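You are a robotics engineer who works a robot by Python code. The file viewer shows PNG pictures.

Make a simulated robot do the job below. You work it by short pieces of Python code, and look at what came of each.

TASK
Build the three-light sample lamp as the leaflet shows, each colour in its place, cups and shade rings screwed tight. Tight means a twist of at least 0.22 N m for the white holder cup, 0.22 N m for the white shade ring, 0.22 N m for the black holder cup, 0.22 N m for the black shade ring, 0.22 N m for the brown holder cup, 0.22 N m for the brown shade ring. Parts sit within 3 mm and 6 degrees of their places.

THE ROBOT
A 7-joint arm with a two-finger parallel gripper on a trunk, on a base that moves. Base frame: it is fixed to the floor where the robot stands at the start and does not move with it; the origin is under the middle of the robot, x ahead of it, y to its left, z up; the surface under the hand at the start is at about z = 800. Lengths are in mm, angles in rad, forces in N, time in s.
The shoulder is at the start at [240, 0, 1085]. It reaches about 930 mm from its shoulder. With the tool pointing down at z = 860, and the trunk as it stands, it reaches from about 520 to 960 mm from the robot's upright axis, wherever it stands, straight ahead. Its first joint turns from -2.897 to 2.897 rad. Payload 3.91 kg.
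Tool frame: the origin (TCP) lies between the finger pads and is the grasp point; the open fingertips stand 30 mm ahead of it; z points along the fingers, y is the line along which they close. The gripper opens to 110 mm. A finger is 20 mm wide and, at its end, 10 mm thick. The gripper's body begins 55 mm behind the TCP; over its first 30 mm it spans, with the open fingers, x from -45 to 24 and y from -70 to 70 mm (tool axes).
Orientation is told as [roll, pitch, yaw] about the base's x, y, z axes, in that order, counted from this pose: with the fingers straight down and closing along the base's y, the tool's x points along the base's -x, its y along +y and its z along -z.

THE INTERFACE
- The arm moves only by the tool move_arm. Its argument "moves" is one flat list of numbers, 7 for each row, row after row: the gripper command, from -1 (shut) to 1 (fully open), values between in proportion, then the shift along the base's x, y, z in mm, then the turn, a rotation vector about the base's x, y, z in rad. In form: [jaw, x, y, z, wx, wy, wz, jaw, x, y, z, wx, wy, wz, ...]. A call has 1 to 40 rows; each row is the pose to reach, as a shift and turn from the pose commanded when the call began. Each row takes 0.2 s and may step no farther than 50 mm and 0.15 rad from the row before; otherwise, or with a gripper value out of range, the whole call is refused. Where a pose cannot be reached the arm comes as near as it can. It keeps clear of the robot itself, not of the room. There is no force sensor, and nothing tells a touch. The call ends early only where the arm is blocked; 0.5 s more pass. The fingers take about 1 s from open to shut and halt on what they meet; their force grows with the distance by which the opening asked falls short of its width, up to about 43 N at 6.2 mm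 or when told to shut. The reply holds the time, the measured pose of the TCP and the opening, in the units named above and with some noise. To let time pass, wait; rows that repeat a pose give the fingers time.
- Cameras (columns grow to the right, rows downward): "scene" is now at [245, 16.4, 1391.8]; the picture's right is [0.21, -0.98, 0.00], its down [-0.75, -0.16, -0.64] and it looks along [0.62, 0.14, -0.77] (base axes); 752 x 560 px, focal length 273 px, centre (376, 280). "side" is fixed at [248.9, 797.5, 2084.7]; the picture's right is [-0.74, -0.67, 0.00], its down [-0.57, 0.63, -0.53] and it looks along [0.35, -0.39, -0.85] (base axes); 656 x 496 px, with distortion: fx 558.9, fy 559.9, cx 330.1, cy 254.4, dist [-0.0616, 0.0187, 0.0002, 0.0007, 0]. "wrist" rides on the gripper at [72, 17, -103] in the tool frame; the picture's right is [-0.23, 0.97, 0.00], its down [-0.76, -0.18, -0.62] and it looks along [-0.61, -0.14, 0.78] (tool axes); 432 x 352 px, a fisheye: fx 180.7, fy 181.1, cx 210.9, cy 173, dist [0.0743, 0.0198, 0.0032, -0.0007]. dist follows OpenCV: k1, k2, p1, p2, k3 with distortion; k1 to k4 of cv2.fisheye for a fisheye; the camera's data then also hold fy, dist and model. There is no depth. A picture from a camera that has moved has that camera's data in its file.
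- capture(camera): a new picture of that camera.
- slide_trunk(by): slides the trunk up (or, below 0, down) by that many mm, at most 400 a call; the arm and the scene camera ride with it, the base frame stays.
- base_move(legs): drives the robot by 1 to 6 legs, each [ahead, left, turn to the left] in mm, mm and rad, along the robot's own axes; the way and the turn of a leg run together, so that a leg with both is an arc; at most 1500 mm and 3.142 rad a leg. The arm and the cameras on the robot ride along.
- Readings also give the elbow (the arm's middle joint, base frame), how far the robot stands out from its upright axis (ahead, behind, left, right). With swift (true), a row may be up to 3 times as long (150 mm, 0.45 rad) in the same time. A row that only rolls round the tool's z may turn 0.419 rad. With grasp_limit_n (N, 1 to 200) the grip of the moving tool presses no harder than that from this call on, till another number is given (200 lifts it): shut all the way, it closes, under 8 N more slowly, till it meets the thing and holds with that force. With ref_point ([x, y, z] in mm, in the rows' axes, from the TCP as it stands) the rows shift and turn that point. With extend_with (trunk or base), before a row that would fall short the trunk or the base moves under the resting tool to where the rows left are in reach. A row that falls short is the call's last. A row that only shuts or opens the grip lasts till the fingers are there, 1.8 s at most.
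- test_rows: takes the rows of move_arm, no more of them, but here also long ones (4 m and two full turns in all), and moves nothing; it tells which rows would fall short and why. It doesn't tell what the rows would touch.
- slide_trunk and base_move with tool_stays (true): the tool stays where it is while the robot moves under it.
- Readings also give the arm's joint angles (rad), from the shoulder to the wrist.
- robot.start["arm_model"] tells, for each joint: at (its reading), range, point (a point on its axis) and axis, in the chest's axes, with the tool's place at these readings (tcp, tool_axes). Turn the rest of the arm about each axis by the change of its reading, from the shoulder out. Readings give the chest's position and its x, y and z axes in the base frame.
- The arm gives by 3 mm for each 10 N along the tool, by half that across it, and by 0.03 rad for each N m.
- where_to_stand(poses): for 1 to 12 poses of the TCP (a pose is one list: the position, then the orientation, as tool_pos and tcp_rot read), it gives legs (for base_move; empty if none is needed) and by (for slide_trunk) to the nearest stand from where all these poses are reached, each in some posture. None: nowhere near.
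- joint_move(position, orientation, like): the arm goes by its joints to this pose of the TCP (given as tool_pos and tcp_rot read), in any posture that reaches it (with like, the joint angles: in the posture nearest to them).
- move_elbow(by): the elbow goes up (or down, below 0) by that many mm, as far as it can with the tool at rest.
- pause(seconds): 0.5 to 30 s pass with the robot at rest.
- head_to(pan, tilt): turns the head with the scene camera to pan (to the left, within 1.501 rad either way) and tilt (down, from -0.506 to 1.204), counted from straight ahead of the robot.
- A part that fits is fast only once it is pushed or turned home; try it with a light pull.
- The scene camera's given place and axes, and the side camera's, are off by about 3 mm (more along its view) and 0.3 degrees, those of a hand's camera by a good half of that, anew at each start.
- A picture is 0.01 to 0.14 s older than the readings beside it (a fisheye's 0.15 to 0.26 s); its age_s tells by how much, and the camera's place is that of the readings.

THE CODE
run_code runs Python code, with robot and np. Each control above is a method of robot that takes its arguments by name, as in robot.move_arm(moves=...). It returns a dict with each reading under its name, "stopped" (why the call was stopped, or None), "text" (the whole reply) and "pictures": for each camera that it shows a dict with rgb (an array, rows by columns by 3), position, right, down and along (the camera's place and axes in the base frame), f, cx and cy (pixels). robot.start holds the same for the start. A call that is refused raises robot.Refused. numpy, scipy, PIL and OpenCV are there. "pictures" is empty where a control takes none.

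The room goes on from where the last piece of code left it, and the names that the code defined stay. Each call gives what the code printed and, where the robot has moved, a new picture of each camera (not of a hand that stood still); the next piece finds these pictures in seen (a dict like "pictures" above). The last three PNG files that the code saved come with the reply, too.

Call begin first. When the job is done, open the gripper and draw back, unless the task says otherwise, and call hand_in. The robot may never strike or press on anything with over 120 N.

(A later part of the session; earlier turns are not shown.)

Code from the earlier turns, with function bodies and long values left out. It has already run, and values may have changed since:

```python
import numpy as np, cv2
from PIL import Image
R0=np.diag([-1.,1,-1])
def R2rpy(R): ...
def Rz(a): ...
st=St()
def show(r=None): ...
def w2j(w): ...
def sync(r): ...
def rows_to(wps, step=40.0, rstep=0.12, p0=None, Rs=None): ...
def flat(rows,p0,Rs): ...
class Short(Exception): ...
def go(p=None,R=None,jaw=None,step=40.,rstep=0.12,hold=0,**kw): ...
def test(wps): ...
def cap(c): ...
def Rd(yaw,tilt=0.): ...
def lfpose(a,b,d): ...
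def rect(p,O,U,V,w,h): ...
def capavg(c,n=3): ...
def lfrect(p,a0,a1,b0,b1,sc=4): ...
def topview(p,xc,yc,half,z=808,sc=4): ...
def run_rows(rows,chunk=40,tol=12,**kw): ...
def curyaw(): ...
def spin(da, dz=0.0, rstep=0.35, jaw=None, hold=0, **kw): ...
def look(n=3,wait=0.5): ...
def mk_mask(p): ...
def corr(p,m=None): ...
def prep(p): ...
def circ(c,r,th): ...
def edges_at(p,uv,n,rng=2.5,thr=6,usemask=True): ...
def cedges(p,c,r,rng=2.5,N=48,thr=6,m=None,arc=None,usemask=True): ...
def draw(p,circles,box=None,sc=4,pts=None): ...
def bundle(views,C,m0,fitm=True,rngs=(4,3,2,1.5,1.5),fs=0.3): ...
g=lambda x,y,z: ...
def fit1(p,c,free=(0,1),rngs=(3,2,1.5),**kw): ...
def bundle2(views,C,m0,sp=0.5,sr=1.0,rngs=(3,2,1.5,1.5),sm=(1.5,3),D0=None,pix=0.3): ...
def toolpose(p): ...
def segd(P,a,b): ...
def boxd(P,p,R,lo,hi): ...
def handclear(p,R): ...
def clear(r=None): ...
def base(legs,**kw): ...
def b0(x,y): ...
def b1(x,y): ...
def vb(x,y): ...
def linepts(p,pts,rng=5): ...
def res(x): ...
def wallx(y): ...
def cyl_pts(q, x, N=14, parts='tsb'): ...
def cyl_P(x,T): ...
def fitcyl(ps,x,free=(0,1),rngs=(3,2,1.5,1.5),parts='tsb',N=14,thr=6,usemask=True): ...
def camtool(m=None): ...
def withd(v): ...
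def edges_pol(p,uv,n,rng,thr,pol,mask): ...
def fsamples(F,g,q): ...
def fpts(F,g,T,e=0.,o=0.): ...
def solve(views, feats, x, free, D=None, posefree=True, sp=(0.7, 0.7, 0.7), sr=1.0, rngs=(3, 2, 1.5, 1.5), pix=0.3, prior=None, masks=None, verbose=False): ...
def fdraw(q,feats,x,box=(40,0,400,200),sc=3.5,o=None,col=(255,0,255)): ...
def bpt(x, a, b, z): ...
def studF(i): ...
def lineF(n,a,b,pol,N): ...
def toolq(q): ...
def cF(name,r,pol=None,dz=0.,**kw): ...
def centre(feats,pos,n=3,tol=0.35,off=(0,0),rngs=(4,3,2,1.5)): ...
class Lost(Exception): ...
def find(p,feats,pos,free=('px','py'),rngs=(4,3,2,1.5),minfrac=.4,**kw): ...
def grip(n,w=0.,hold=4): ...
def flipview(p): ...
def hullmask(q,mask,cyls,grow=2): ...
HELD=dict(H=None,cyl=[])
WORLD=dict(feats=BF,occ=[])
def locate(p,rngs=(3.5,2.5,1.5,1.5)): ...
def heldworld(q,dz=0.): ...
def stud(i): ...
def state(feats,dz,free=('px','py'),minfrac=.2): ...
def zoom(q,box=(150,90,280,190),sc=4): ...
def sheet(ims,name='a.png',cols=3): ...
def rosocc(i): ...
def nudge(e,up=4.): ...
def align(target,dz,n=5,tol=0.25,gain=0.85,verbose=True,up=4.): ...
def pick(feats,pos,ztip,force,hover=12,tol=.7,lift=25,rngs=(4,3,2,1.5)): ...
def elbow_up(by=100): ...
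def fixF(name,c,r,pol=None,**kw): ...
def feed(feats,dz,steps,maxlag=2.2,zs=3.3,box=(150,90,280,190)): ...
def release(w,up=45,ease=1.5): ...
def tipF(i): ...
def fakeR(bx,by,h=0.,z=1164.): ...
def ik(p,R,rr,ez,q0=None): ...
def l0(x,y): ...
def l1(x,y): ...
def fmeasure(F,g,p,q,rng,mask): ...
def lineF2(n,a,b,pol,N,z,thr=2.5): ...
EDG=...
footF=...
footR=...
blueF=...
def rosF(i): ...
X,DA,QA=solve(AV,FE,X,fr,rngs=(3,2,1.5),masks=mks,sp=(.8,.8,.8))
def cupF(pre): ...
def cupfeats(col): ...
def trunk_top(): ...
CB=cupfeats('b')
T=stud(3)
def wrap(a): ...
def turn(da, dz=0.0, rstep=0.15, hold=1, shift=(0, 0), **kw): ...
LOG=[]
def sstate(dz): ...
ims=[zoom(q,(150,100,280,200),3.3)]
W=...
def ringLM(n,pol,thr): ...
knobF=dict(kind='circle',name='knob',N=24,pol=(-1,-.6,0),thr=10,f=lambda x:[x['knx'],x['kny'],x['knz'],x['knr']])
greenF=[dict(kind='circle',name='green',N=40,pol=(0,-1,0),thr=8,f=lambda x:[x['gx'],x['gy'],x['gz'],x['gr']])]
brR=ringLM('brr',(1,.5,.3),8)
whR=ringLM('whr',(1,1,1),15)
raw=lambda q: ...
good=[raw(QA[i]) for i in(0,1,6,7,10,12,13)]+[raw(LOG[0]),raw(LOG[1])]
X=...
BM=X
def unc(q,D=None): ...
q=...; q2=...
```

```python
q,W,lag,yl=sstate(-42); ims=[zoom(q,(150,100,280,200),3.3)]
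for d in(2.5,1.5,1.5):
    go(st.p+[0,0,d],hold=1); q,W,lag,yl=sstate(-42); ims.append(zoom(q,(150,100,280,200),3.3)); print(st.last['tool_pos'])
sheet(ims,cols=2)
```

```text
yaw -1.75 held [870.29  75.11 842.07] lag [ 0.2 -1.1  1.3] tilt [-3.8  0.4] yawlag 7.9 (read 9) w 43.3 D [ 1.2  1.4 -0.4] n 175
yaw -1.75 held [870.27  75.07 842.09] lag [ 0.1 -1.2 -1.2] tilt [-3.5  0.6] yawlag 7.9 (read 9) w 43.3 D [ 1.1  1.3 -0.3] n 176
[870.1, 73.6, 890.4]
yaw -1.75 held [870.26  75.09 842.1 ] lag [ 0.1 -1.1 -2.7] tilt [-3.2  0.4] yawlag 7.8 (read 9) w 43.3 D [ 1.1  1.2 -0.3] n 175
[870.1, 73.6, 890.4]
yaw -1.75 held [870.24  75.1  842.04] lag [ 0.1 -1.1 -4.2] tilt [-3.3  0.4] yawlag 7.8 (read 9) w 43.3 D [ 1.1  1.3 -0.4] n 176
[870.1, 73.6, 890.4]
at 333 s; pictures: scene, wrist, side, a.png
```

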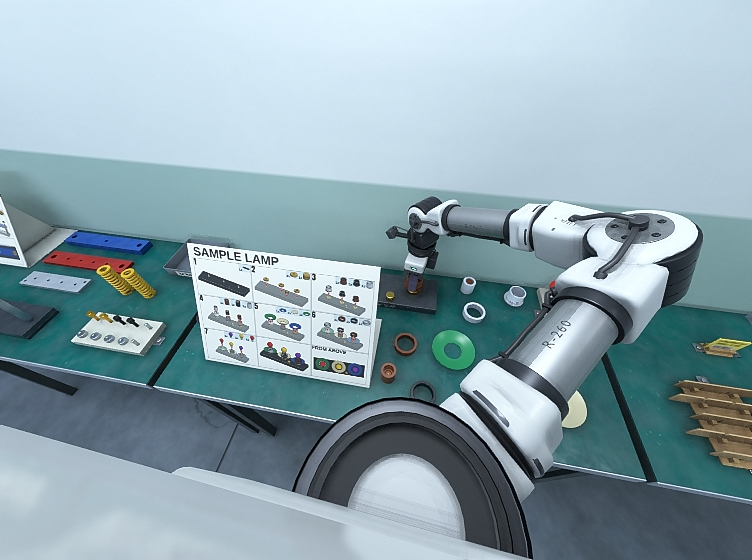

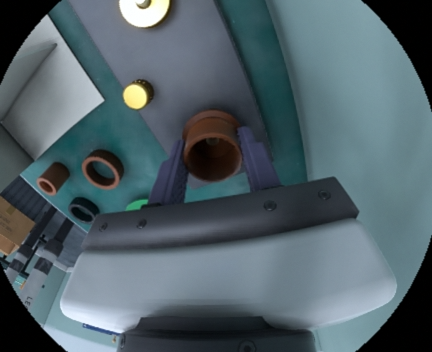

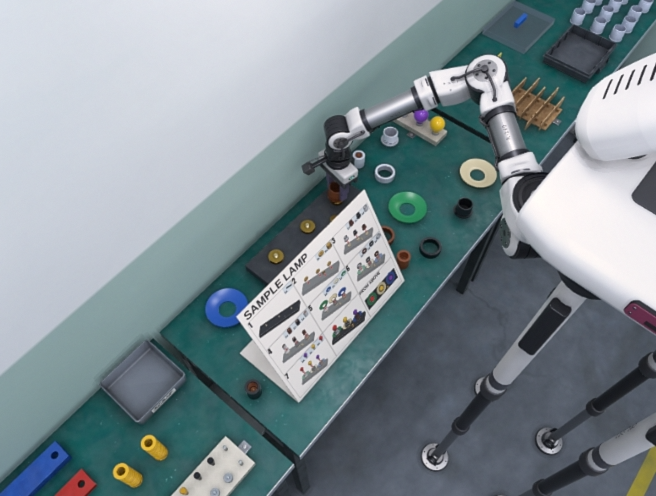

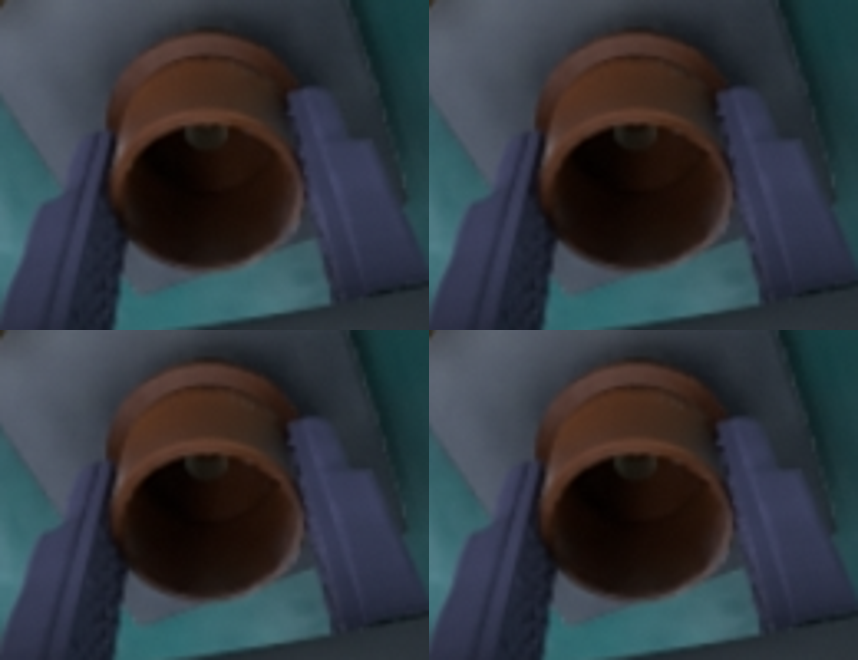

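```python
go(st.p+[0,0,-4.2],hold=1)
run_rows([(st.p,st.R,w2j(58))]*3)
Hs=HELD['H'].copy()
turn(2.3,rstep=.35)
def measure_part(feats,i,z0,free=('pz',),mk=None):
    # part on the axis of stud i, seen from the located camera
    p=look(); q=locate(p); T=stud(i)
    P,x,_=find(dict(q,_c=True),feats,[T[0],T[1],z0],free=free,minfrac=.2,rngs=(3,2,1.5))
    tp,tR=toolq(q); return P,x,q,tp,tR
for fr in(('pz',),('px','py','pz')):
    P,x,q,tp,tR=measure_part(CB,3,884.5,fr); print(fr,P,solve.info,'in hand',R0@tR.T@(P-tp))
P0,_,_=find(dict(LOG[1],_c=True),CB,[*stud(3)[:2],885.5],free=('pz',),minfrac=.2); print('before',P0)
P0,_,_=find(dict(LOG[0],_c=True),CB,[*stud(3)[:2],885.5],free=('pz',),minfrac=.2); print('before',P0)
sheet([fdraw(q,CB,x,(150,100,280,210),5)]); print(tp-st.p,R2rpy(tR))
```

```text
('pz',) [870.164  74.644 885.329] {'ci': (39, 0.73), 'co': (10, 0.35), 'fo': (18, 0.22)} in hand [ 0.694 -0.48  -4.266]
('px', 'py', 'pz') [869.8    74.906 885.567] {'ci': (40, 0.46), 'co': (10, 0.27), 'fo': (18, 0.29)} in hand [ 0.479 -0.044 -4.096]
before [870.164  74.644 884.974]
before [870.164  74.644 885.858]
[-0.988 -1.082  0.617] [-0.006  0.001  0.552]
at 337 s; pictures: scene, wrist, side, a.png
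```

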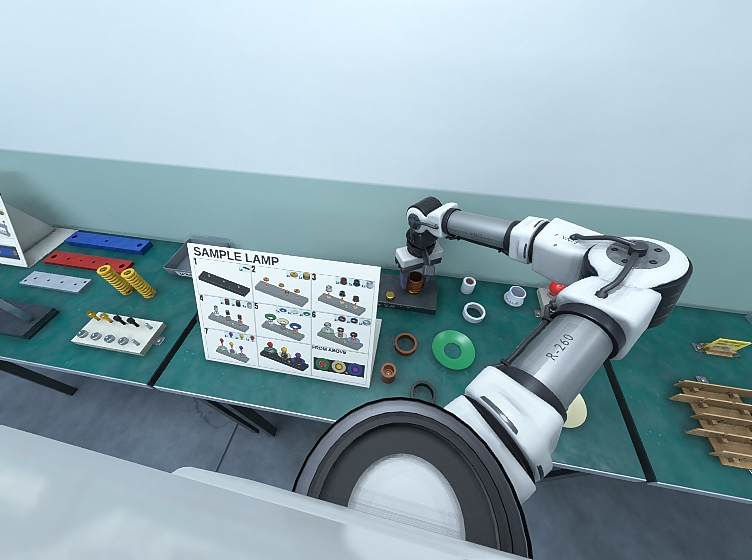

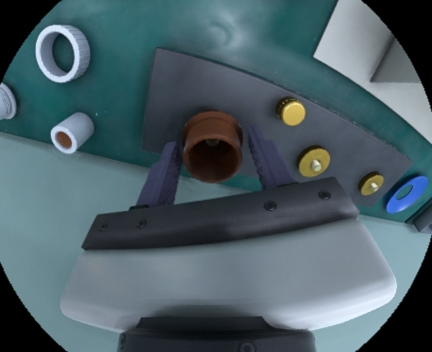

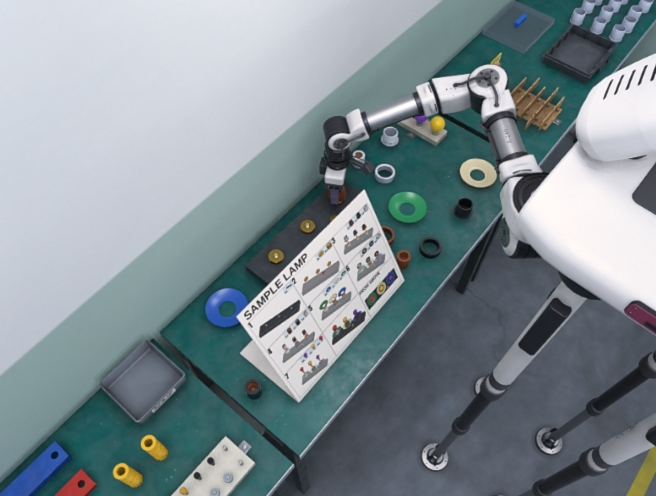

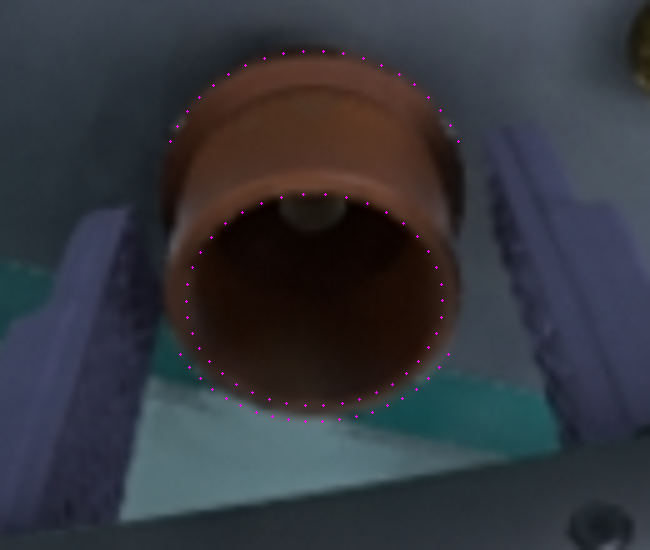

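```python
SC_={}
def stroke(feats,i,z0,wopen,force,ang=2.4,pitch=1.5,hz=-5.,dzref=-42,nseg=1,push=.4):
    # at the start yaw with open fingers: centre, grip, turn, let go, swing back
    HELD['H']=np.array([0,.4,hz])
    P,x,q,tp,tR=measure_part(feats,i,z0)
    T=stud(i); c=tp+tR@(R0@HELD['H']); e=np.r_[T[:2]-c[:2],P[2]-c[2]]
    if np.abs(e).max()>4: raise Lost('unexpected offset %s'%e)
    if np.linalg.norm(e[:2])>.7 or abs(e[2])>1.: go(st.p+e*np.array([.8,.8,1]),hold=1)
    grip(force,hold=2); w=st.last['width']; yls=[]
    for k in range(nseg):
        turn(-ang/nseg,dz=-pitch*ang/nseg/2/np.pi-(push if k==0 else 0),rstep=.2)
        p=look(2); q2=locate(p); t2,R2_=toolq(q2); yls.append(round(wrap(R2rpy(R2_)[2]-curyaw())*1e3,1))
    lag=t2-st.p
    print('top z %.2f'%P[2],'e',np.round(e,1),'w',w,'| end: tcp z %.1f'%t2[2],'lag',np.round(lag,1),'yawlag',yls,'read %.0f'%(wrap(st.last['tcp_rot'][2]-curyaw())*1e3))
    run_rows([(st.p,st.R,w2j(wopen))]*3)
    turn(ang,dz=push,rstep=.35)
    SC_['q']=q; SC_['q2']=q2
    return P[2],yls
z=885.3
for k in range(5):
    z,yl=stroke(CB,3,z-.3,58,10)
    if max(yl)>16: break
print(clear()); show()
```

```text
top z 885.36 e [ 1.  -0.4  0.7] w 42.7 | end: tcp z 889.1 lag [-0.7 -0.9  0.3] yawlag [np.float64(4.2)] read 6
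top z 884.46 e [-0.9  0.3 -0.5] w 43.6 | end: tcp z 888.1 lag [-0.2 -1.6  0.4] yawlag [np.float64(-3.8)] read -2
top z 884.15 e [ 0.5 -0.2  0.5] w 42.6 | end: tcp z 887.2 lag [ 0.1 -0.8  0. ] yawlag [np.float64(1.5)] read 5
top z 883.42 e [0.7 0.3 1. ] w 43.0 | end: tcp z 887.1 lag [-0.7 -1.6 -0.5] yawlag [np.float64(-1.2)] read 1
top z 882.72 e [-0.7 -0.  -0.6] w 43.1 | end: tcp z 886.7 lag [-0.6 -1.8 -0.3] yawlag [np.float64(-2.2)] read -3
{'upper': 259, 'fore': 102, 'hand': (101, 21), 'elbwall': 273}
t 382.5 pos [871.6, 74.8, 886.9] rot [0.005, 0.0, 0.558] w 58.3 q [0.812, 1.723, -1.873, 1.756, -1.468, 1.248, -2.798] elb [632.3, -174.1, 1206.0] stop None
at 383 s; pictures: scene, wrist, side
```

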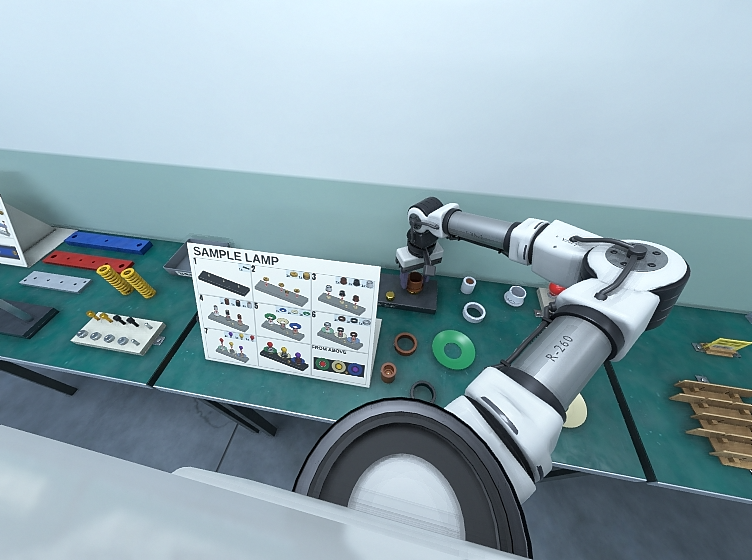

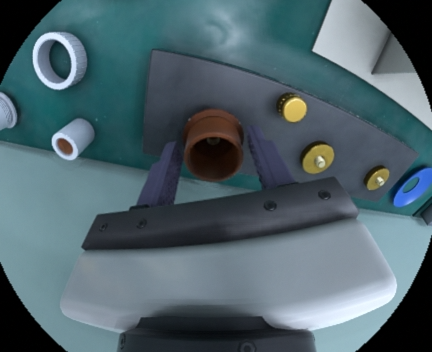

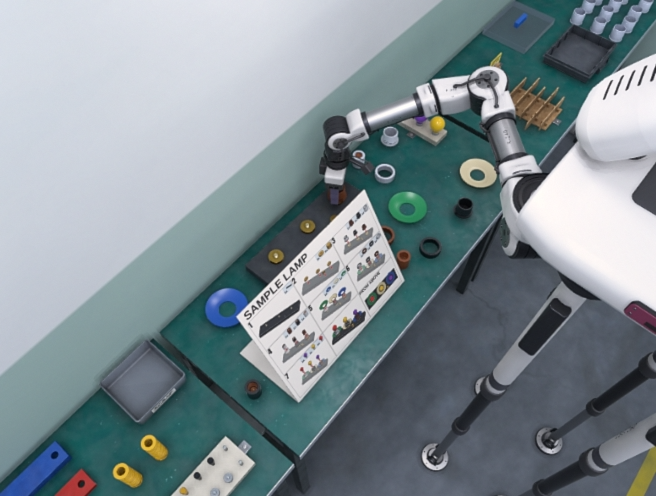

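```python
for k in range(9):
    z0=z; z,yl=stroke(CB,3,z-.55,58,10)
    if max(yl)>10: break
print(clear()); show()
```

```text
top z 882.13 e [-0.6  0.1 -0.2] w 42.8 | end: tcp z 885.8 lag [-0.6 -1.8 -0.6] yawlag [np.float64(-2.2)] read 0
top z 881.42 e [-0.6 -0.7 -0.9] w 43.6 | end: tcp z 885.0 lag [-0.2 -0.9 -0. ] yawlag [np.float64(-0.5)] read 1
top z 881.07 e [0.6 0.5 0.2] w 42.6 | end: tcp z 884.6 lag [-0.7 -1.3 -0.1] yawlag [np.float64(-0.4)] read 1
top z 880.39 e [-0.4 -0.6 -0.1] w 43.5 | end: tcp z 883.8 lag [-0.8 -1.9 -0.3] yawlag [np.float64(-3.6)] read -2
top z 879.80 e [-0.5  0.3  0.1] w 43.1 | end: tcp z 882.9 lag [ 0.2  1.4 -0.7] yawlag [np.float64(9.8)] read 10
top z 879.55 e [-0.2  0.3  0.7] w 42.8 | end: tcp z 882.2 lag [-0.3  0.1 -0.8] yawlag [np.float64(6.1)] read 7
top z 879.07 e [0.2 0.4 1.3] w 43.5 | end: tcp z 882.8 lag [-0.4 -0.2 -0.9] yawlag [np.float64(3.9)] read 5
top z 879.12 e [-0.9 -0.4  0.3] w 43.5 | end: tcp z 882.9 lag [ 0.2  0.3 -0.5] yawlag [np.float64(3.6)] read 4
top z 878.77 e [-0.5 -0.5 -0.3] w 43.2 | end: tcp z 882.8 lag [ 0.4  0.8 -0. ] yawlag [np.float64(2.8)] read 4
{'upper': 259, 'fore': 103, 'hand': (102, 21), 'elbwall': 272}
t 463.2 pos [871.5, 74.7, 882.0] rot [0.002, 0.003, 0.558] w 57.9 q [0.81, 1.71, -1.878, 1.752, -1.48, 1.246, -2.794] elb [631.2, -176.8, 1200.1] stop None
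at 463 s; pictures: scene, wrist, side
```

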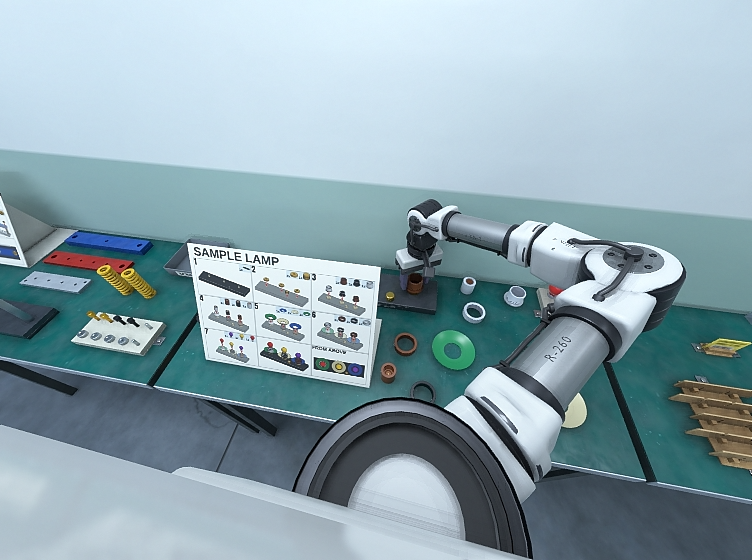

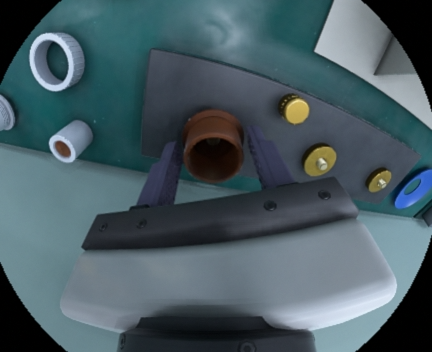

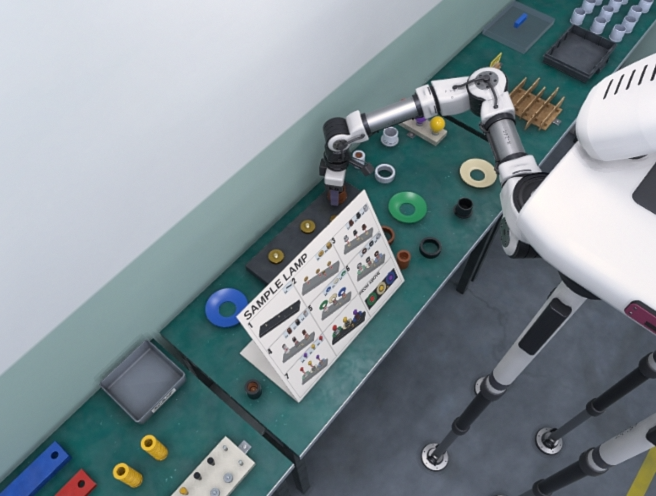

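```python
def yawnow():
    p=look(3); q=locate(p); t2,R2_=toolq(q); return R2rpy(R2_)[2],t2,q
def tighten(force,steps,maxlag=24,wopen=58):
    turn(-.05); y0,t0,q=yawnow(); l0=wrap(y0-curyaw())*1e3; print('free lag %.1f'%l0,t0)
    grip(force,hold=2); out=[]
    y,t,q=yawnow(); print('gripped lag %.1f'%(wrap(y-curyaw())*1e3),'w',st.last['width'],t)
    for d in steps:
        turn(-d,rstep=.03); y,t,q=yawnow(); l=wrap(y-curyaw())*1e3; out.append(l)
        print('  turned %.0f mrad, lag %.1f (read %.0f)'%(wrap(y0-y)*1e3,l,wrap(st.last['tcp_rot'][2]-curyaw())*1e3),np.round(t,1))
        if l-l0>maxlag: break
    run_rows([(st.p,st.R,w2j(wopen))]*3); y2,t,q=yawnow(); sb=wrap(y-y2)*1e3
    print('spring back %.1f mrad = %.2f N m; lag after %.1f'%(sb,sb/30,wrap(y2-curyaw())*1e3))
    return sb
turn(-.2)
tighten(25,[.01,.01,.015,.02,.03,.05,.08,.1])
```

```text
free lag 8.0 [870.76   74.481 882.522]
gripped lag 8.3 w 42.9 [870.698  74.72  882.516]
  turned 2 mrad, lag 16.5 (read 16) [870.7  74.7 882.5]
  turned 14 mrad, lag 14.0 (read 15) [870.5  74.7 882.5]
  turned 28 mrad, lag 15.2 (read 15) [870.4  74.6 882.5]
  turned 48 mrad, lag 15.4 (read 17) [870.4  74.7 882.6]
  turned 81 mrad, lag 12.1 (read 14) [870.6  74.8 882.7]
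  turned 133 mrad, lag 9.8 (read 11) [870.   74.6 882.9]
  turned 208 mrad, lag 15.1 (read 16) [870.3  74.6 882.9]
  turned 301 mrad, lag 22.1 (read 21) [870.4  74.5 882.9]
spring back 20.0 mrad = 0.67 N m; lag after 2.2
at 479 s; pictures: scene, wrist, side
```

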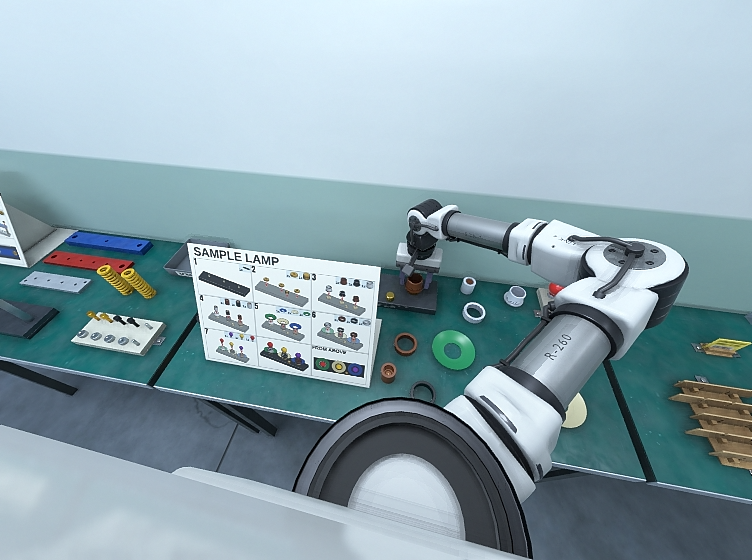

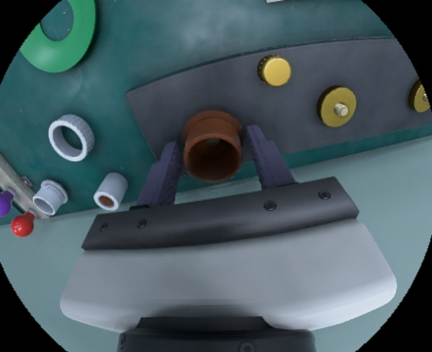

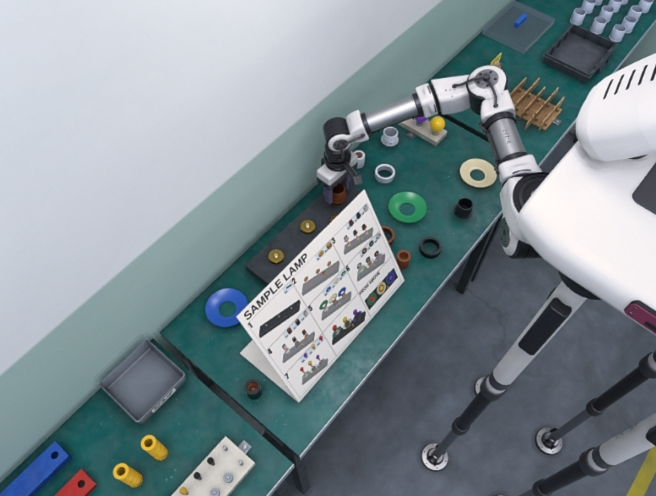

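```python
tighten(18,[.015,.02,.03,.04,.05],maxlag=20)
P,x,q,tp,tR=measure_part(CB,3,879); print(P)
```

```text
free lag 5.5 [869.734  74.509 883.311]
gripped lag 6.0 w 42.6 [869.734  74.514 883.353]
  turned 5 mrad, lag 15.4 (read 14) [869.7  74.4 883.4]
  turned 21 mrad, lag 19.4 (read 21) [869.7  74.5 883.3]
  turned 55 mrad, lag 15.6 (read 17) [869.6  74.5 883.4]
  turned 96 mrad, lag 14.5 (read 15) [869.4  74.5 883.4]
  turned 140 mrad, lag 20.1 (read 16) [870.   74.5 883.3]
spring back 12.4 mrad = 0.41 N m; lag after 7.7
[870.164  74.644 878.212]
at 490 s; pictures: scene, wrist, side
```

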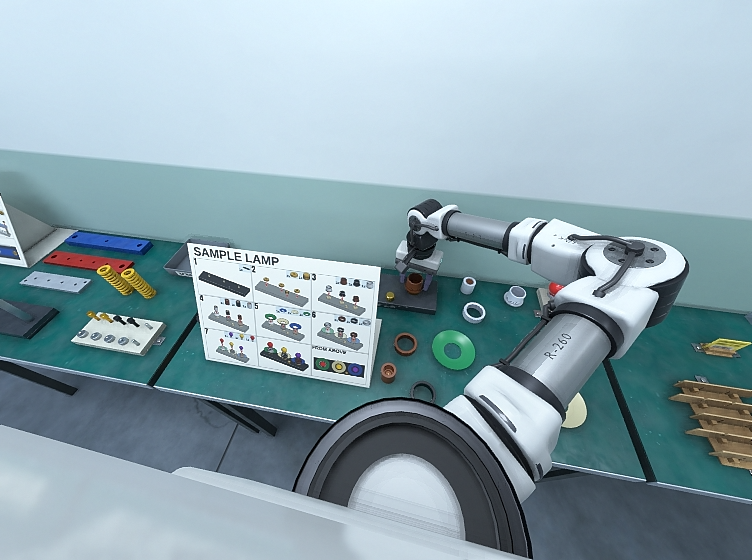

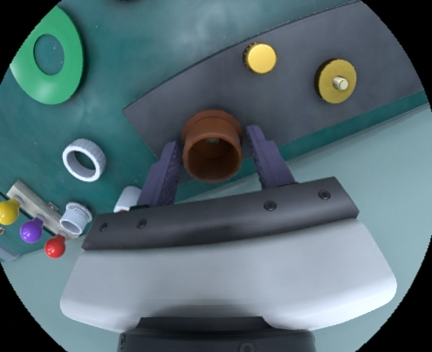

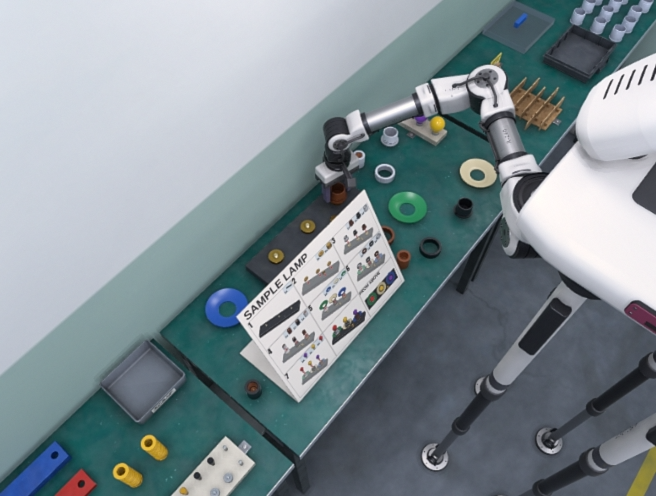

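```python
HELD['H']=None
go(st.p+[0,0,60],step=15); CB3=[look()]
def cupocc(i): c=stud(i); return (c[0],c[1],835,879,27.5,23)
def cupLM(i,col):
    po={'b':(-1,0,0),'w':-1,'k':None}[col]; pf={'b':(-1,.2,.4),'w':-1,'k':(0,1,1)}[col]
    return [dict(kind='circle',name='cup%di'%i,N=24,pol=1,thr=6,maxr=2,f=lambda x:[*bpt(x,(2-i)*x['sp'],0,x['cupz']),18.64])]
WORLD['feats']=[F for F in WORLD['feats'] if F['name'] not in('t3','ros3')]; WORLD['occ']=[cupocc(3)]
go([850,30,950],Rd(-.2))
print(test([(np.array([700,-120,930]),Rd(-.2),1),(np.array([590,-146,900]),Rd(-.2),1),(np.array([590,-146,845]),Rd(-.2),1)]))
go([700,-120,930],jaw=w2j(66)); go([592,-146,905]); show()
CK=cupfeats('k'); p=look()
P,x,q=find(p,CK,[588.5,-146,841.3]); print(P,solve.info)
def bright(q,g=2.2): 
    q=dict(q); q['rgb']=(255*(q['rgb']/255.)**(1/g)).astype(np.uint8); return q
sheet([fdraw(bright(q),CK,x,(150,70,280,190),5),zoom(CB3[0],(150,70,280,190),5)])
```

```text
every row is in reach
t 495.3 pos [591.9, -145.9, 907.3] rot [0.001, 0.001, -0.195] w 66.1 q [1.874, 1.888, -1.88, 2.436, -1.59, 1.129, -2.433] elb [291.0, -275.2, 1263.1] stop None
[ 589.029 -146.41   841.3  ] {'ci': (40, 0.31), 'co': (20, 1.2), 'fo': (20, 0.17)}
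at 496 s; pictures: scene, wrist, side, a.png
```

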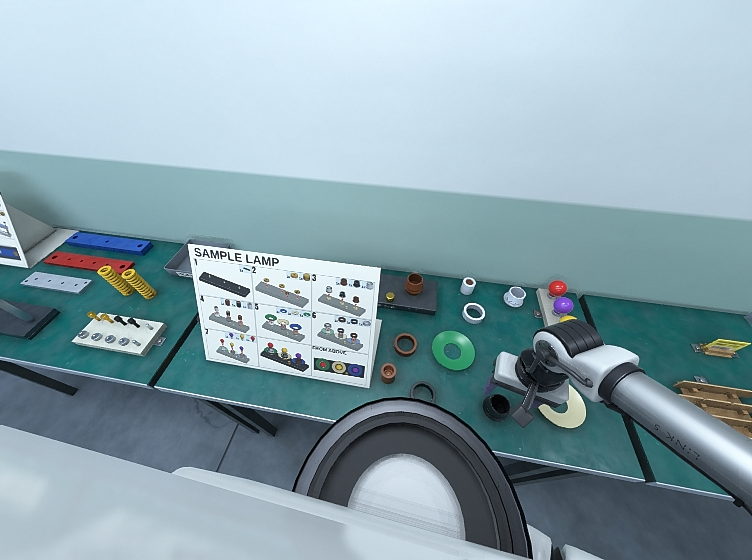

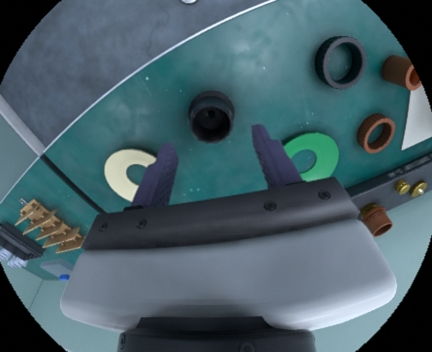

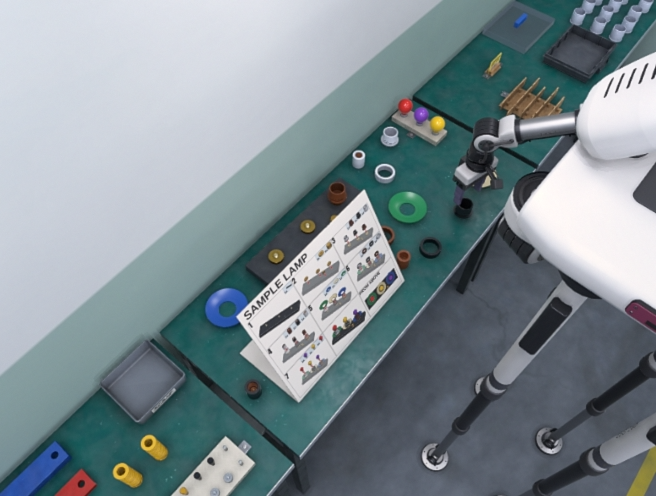

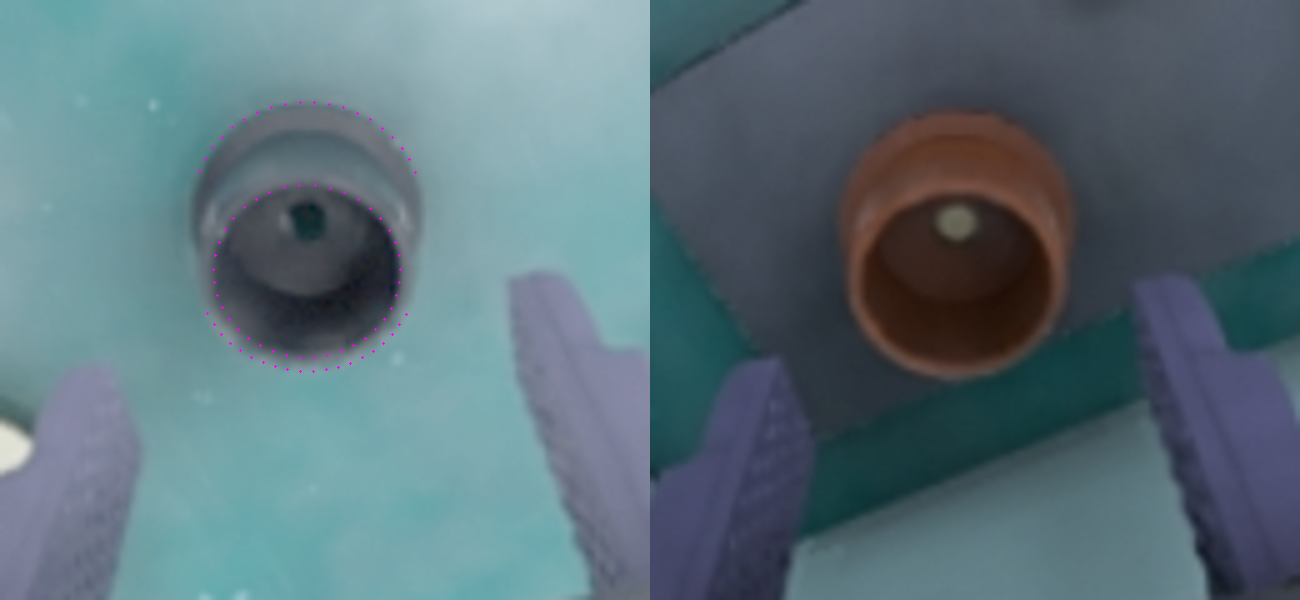

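```python
CK[1]['pol']=(-1,1,.6); CK[1]['thr']=3; CK[2]['pol']=(-1,1,.6); CK[2]['thr']=3
H,x,q=pick(CK,P,815.5,20,hover=10,lift=30)
for F in([CK[0]],[CK[1]],[CK[2]],CK[1:]):
    print(find(flipview(look()),F,H,minfrac=.2)[0],solve.info)
sheet([fdraw(bright(q),CK,x,(150,100,280,210),6)])
```

```text
part [ 588.017 -145.325  841.3  ] tip [ 587.779 -146.155  852.596] err [  0.238   0.83  -11.296] {'ci': (40, 0.56), 'co': (20, 0.88), 'fo': (20, 0.21)}
part [ 589.378 -145.119  841.3  ] tip [ 589.681 -144.767  851.927] err [ -0.304  -0.352 -10.627] {'ci': (40, 0.52), 'co': (20, 0.91), 'fo': (20, 0.21)}
before grip [-1.824  0.165 -5.01 ] tip 816.3050698257815 818.0
t 501.8 pos [591.6, -146.6, 848.0] rot [0.0, 0.0, -0.198] w 42.1 q [1.815, 1.787, -2.042, 2.391, -1.772, 1.094, -2.375] elb [307.2, -289.9, 1222.7] stop None
('px', 'py', 'pz') [-0.596 -0.003 -7.828] {'ci': (23, 1.08), 'co': (15, 0.06), 'fo': (19, 0.1)}
('px', 'py') [-1.45  0.51 -5.01] {'ci': (24, 1.1), 'co': (16, 1.2), 'fo': (19, 0.15)}
[ 0.506  0.432 -5.01 ] {'ci': (19, 0.4)}
[-3.129  0.374 -5.01 ] {'co': (14, 0.13)}
[-1.355  0.211 -5.01 ] {'fo': (19, 0.18)}
[-1.568  0.014 -5.01 ] {'co': (15, 1.13), 'fo': (19, 0.16)}
at 505 s; pictures: scene, wrist, side, a.png
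```

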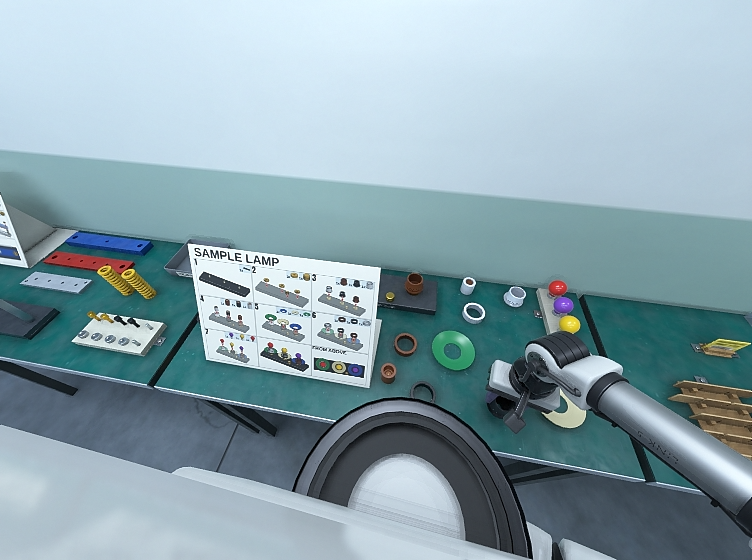

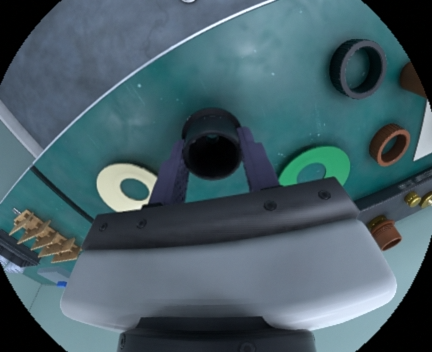

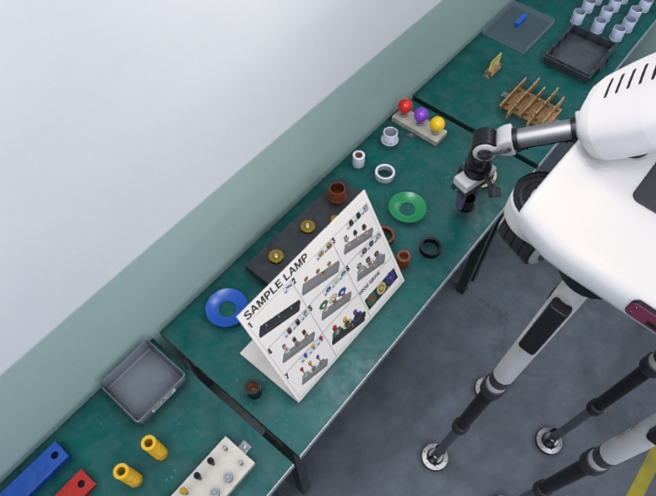

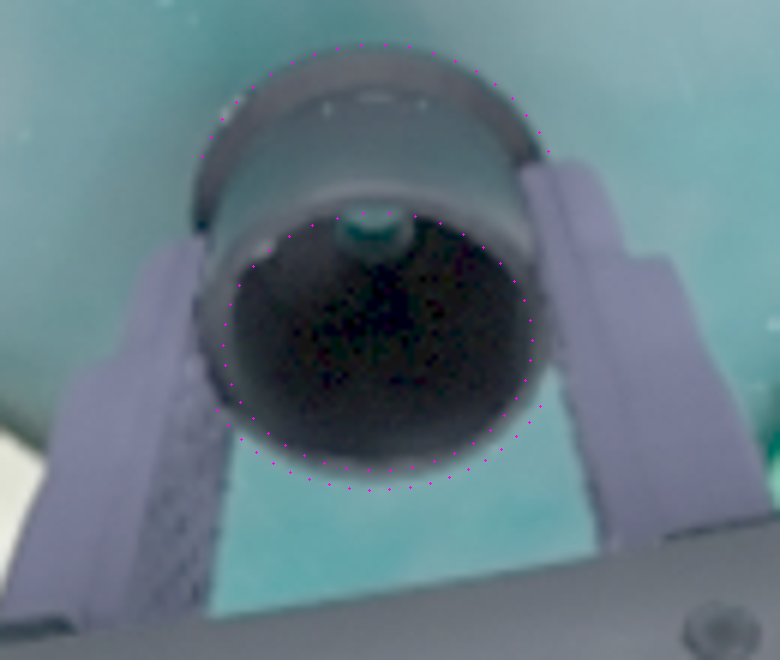

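```python
HELD.update(H=np.array([-1.1,.3,-6.2]),cyl=[(0,-42,22,22),(-30,-34,27,27)])
go([610,-140,950]); go([760,-40,960]); go([862,60,960],Rd(0)); elbow_up(80); print(clear())
T=stud(2); go([T[0]+2,T[1],950]); go(R=Rd(.55)); print(clear()); show()
go([T[0]+2,T[1],T[2]+48.2+4],step=15,hold=1); print(clear())
q,W,e=align(T,-42,n=5,tol=.35)
Image.fromarray(fdraw(q,WORLD['feats'],BM,(0,0,432,220),3)).save('b.png')
q,W,lag=feed(CK[2:],-42,[W[2]-842.5,1.5,1.5,1.5,1.5],maxlag=1.6,box=(150,100,280,200))
```

```text
elbow [610.0, -149.5, 1318.4] None
{'upper': 285, 'fore': 130, 'hand': (60, 39), 'elbwall': 295}
{'upper': 219, 'fore': 85, 'hand': (35, 20), 'elbwall': 226}
t 512.5 pos [868.6, 198.8, 948.6] rot [0.002, -0.002, 0.557] w 42.1 q [0.559, 1.843, -1.829, 1.717, -1.328, 1.281, -2.611] elb [674.3, -95.8, 1249.0] stop None
{'upper': 204, 'fore': 55, 'hand': (45, 19), 'elbwall': 217}
 held [867.046 196.405 845.666] err [-0.554  3.04 ] rpy [ -1.   -1.1 552. ] sd [0.15  0.141 0.109] {'t1': (14, 0.29), 'ros1': (35, 0.15), 'foot': (45, 0.11), 'knob': (24, 0.34), 'blue': (30, 0.11), 'bluei': (24, 0.1), 'front': (59, 0.16), 'back': (13, 0.17), 'right': (8, 0.37), 'left': (11, 0.33)}
 held [866.185 199.806 846.496] err [ 0.306 -0.362] rpy [ -0.6  -1.6 551.9] sd [0.152 0.135 0.117] 
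 held [866.796 199.834 846.572] err [-0.305 -0.389] rpy [  0.   -0.9 551.7] sd [0.152 0.136 0.118] 
 held [867.021 199.026 846.28 ] err [-0.53   0.419] rpy [  0.8  -0.6 552.2] sd [0.152 0.13  0.12 ] 
 held [865.515 200.42  846.753] err [ 0.977 -0.975] rpy [ -0.6  -1.1 551.7] sd [0.151 0.129 0.118] 
 held [867.035 199.063 846.704] err [-0.544  0.382] rpy [  0.4  -0.6 552.2] sd [0.152 0.134 0.12 ] 
held [867.006 199.056 846.793] lag [-0.32  -1.556  0.552] dH [-2.574 -1.29   0.   ] rpy [  0.1  -0.5 552.2] w 42.1
held [866.522 199.994 843.574] lag [-0.942 -0.563  1.539] dH [-0.355  0.216  0.   ] rpy [ -2.4  -2.3 552.6] w 42.1
held [866.529 200.    843.563] lag [-0.934 -0.553  3.028] dH [-1.914 -1.021  0.   ] rpy [ -2.4  -2.3 552.7] w 42.1
  resistance 2.5
at 524 s; pictures: scene, wrist, side, b.png, a.png
```

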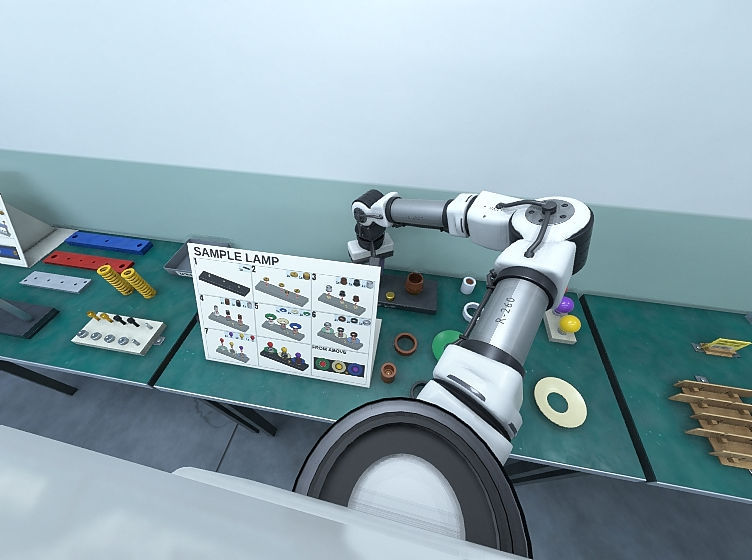

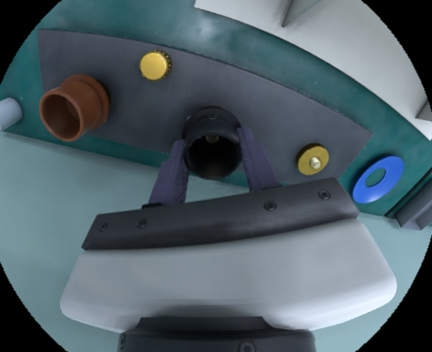

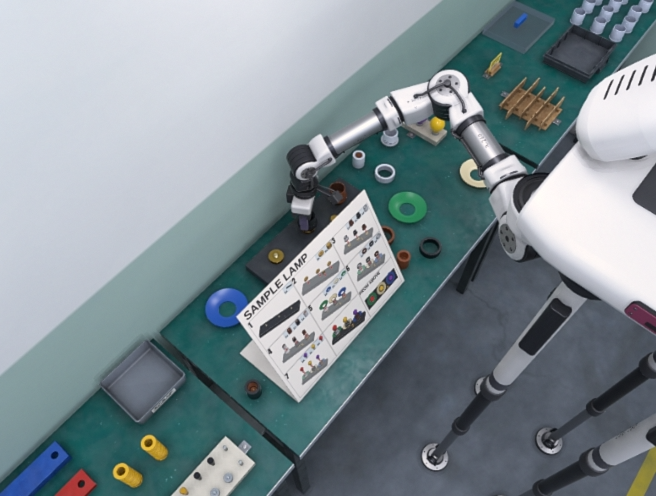

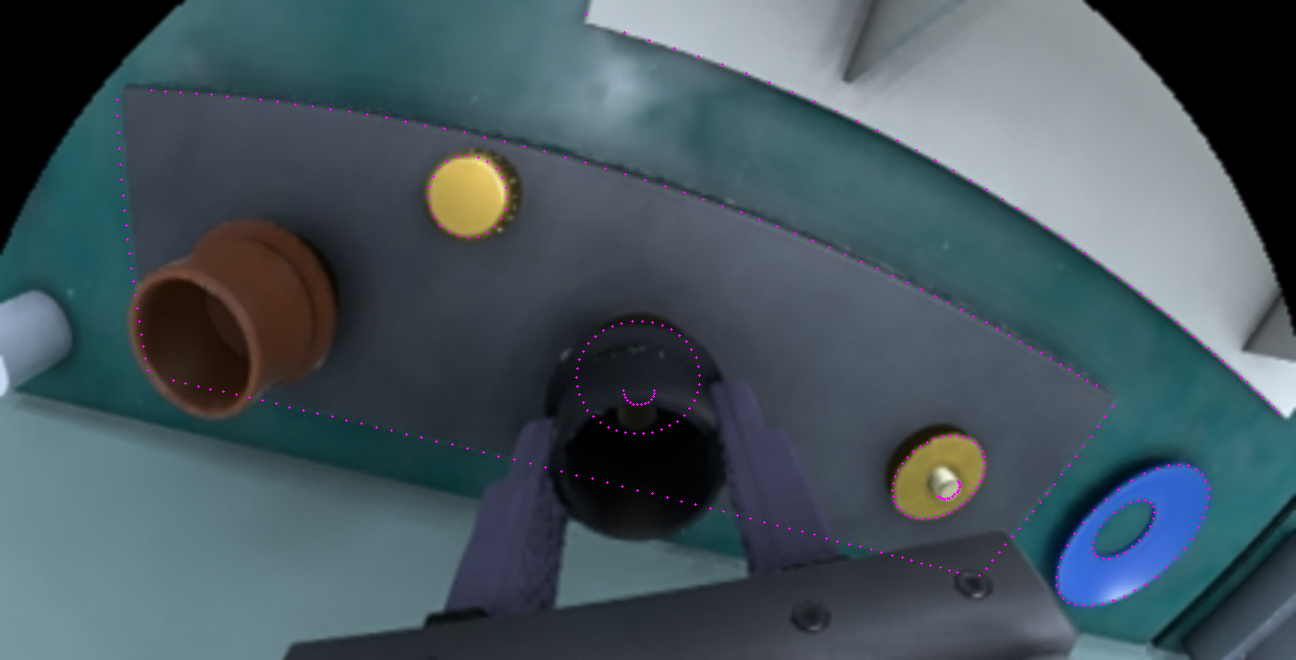

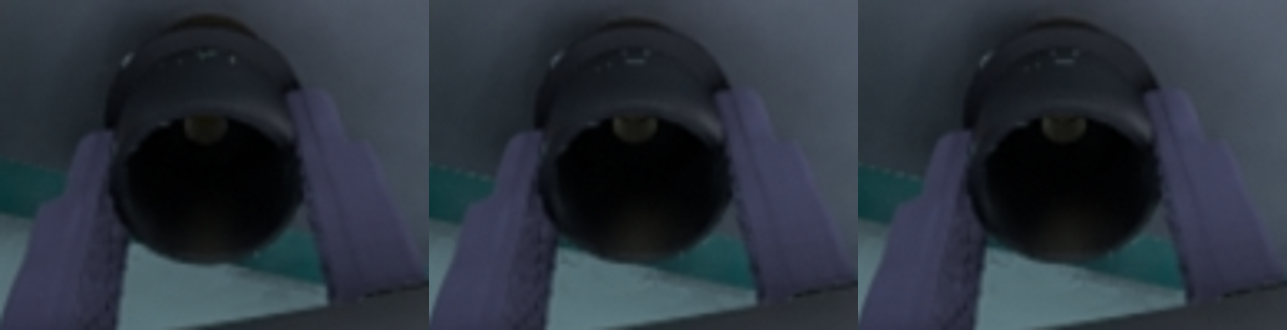

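```python
def first_stroke(dz,ang=2.4,n=3,pull=3.5):
    for k in range(n):
        turn(-ang/n); q,W,lag,yl=sstate(dz)
        if yl>20: print('high twist'); break
    z1=W[2]; up=lag[2]+pull
    go(st.p+[0,0,up],step=2,hold=1); q,W,lag,yl=sstate(dz)
    print('rose by %.2f'%(W[2]-z1)); go(st.p+[0,0,-pull],step=2,hold=1)
    return W[2]-z1<.8
ok=first_stroke(-42); print(ok,clear())
```

```text
yaw -0.25 held [866.55 199.63 843.18] lag [-0.8 -0.9  2.6] tilt [-1.8 -1.3] yawlag 10.3 (read 12) w 42.1 D [0.5 0.1 0.1] n 307
yaw -1.05 held [866.55 199.33 842.67] lag [-0.7 -1.1  2.1] tilt [-2.6 -2.4] yawlag 5.5 (read 6) w 42.1 D [-0.7  0.7  0.8] n 170
yaw -1.85 held [866.11 199.49 841.76] lag [-1.1 -1.   1.2] tilt [-1.8 -3.2] yawlag 4.4 (read 6) w 42.1 D [ 0.6  1.3 -0.6] n 117
yaw -1.85 held [866.1  199.53 841.7 ] lag [-1.  -0.9 -3.6] tilt [-2.2 -4.2] yawlag 4.4 (read 6) w 42.1 D [ 0.7  1.3 -0.7] n 117
rose by -0.07
True {'upper': 208, 'fore': 57, 'hand': (74, 21), 'elbwall': 217}
at 533 s; pictures: scene, wrist, side
```

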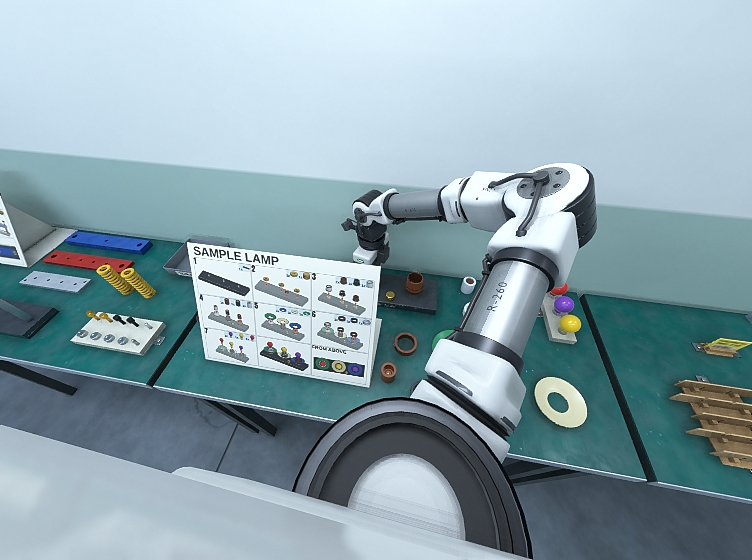

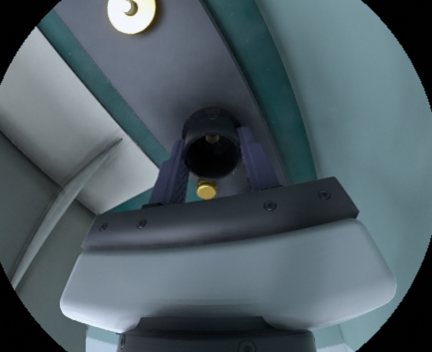

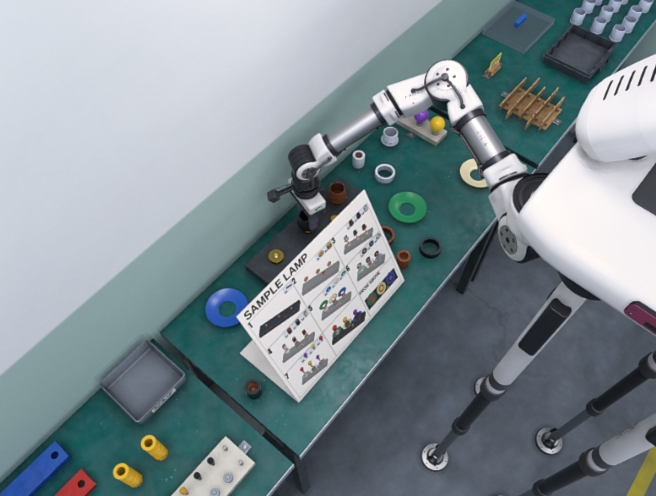

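```python
def stroke(feats,i,zc,wopen,force,ang=2.4,pitch=1.5,hz=-5.,push=.4,usez=True):
    HELD['H']=np.array([0,.4,hz]); T=stud(i)
    p=look(); q=locate(p); tp,tR=toolq(q)
    try: P,x,_=find(dict(q,_c=True),feats,[T[0],T[1],zc],free=('pz',),minfrac=.2,rngs=(2.5,2,1.5)); zm=P[2]
    except Lost: zm=np.nan
    zt=zm if usez and np.isfinite(zm) else zc
    c=tp+tR@(R0@HELD['H']); e=np.r_[T[:2]-c[:2],zt-c[2]]
    if np.abs(e).max()>4: raise Lost('unexpected offset %s'%e)
    if np.linalg.norm(e[:2])>.7 or abs(e[2])>1.: go(st.p+e*np.array([.8,.8,1]),hold=1)
    grip(force,hold=2); w=st.last['width']
    turn(-ang,dz=-pitch*ang/2/np.pi-push,rstep=.2)
    q2=locate(look(2)); t2,R2_=toolq(q2); y1=R2rpy(R2_)[2]; yl=wrap(y1-curyaw())*1e3; lag=t2-st.p
    run_rows([(st.p,st.R,w2j(wopen))]*3)
    q3=locate(look(2)); sb=wrap(y1-R2rpy(toolq(q3)[1])[2])*1e3
    print('top z %.2f'%zm,'e',np.round(e,1),'w',w,'| end: tcp z %.1f'%t2[2],'lag',np.round(lag,1),'yawlag %.1f'%yl,'springback %.1f'%sb)
    turn(ang,dz=push,rstep=.35)
    SC_['q']=q; SC_['q2']=q2
    return zt,yl,sb
run_rows([(st.p,st.R,w2j(58))]*3); turn(2.4,rstep=.35)
CKF=[cF('co',21.2,(0,1,1),N=20,arc=(2.0,4.28),maxr=2.5,thr=5)]
z=885.0
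for k in range(8):
    _,yl,sb=stroke(CKF,2,z,58,12,usez=False); z-=.57
    if sb>8: break
print(clear()); sheet([fdraw(bright(SC_['q']),CKF,dict(px=stud(2)[0],py=stud(2)[1],pz=z+.57),(150,100,280,210),5)])
```

```text
top z 884.78 e [-1.1 -1.2 -0.5] w 43.0 | end: tcp z 888.5 lag [-0.9 -1.   0.1] yawlag 2.5 springback -0.3
top z 884.20 e [-0.6  0.2 -0.3] w 43.1 | end: tcp z 887.9 lag [-0.7 -0.2 -0. ] yawlag 10.1 springback 10.0
{'upper': 203, 'fore': 52, 'hand': (45, 21), 'elbwall': 216}
at 555 s; pictures: scene, wrist, side, a.png
```

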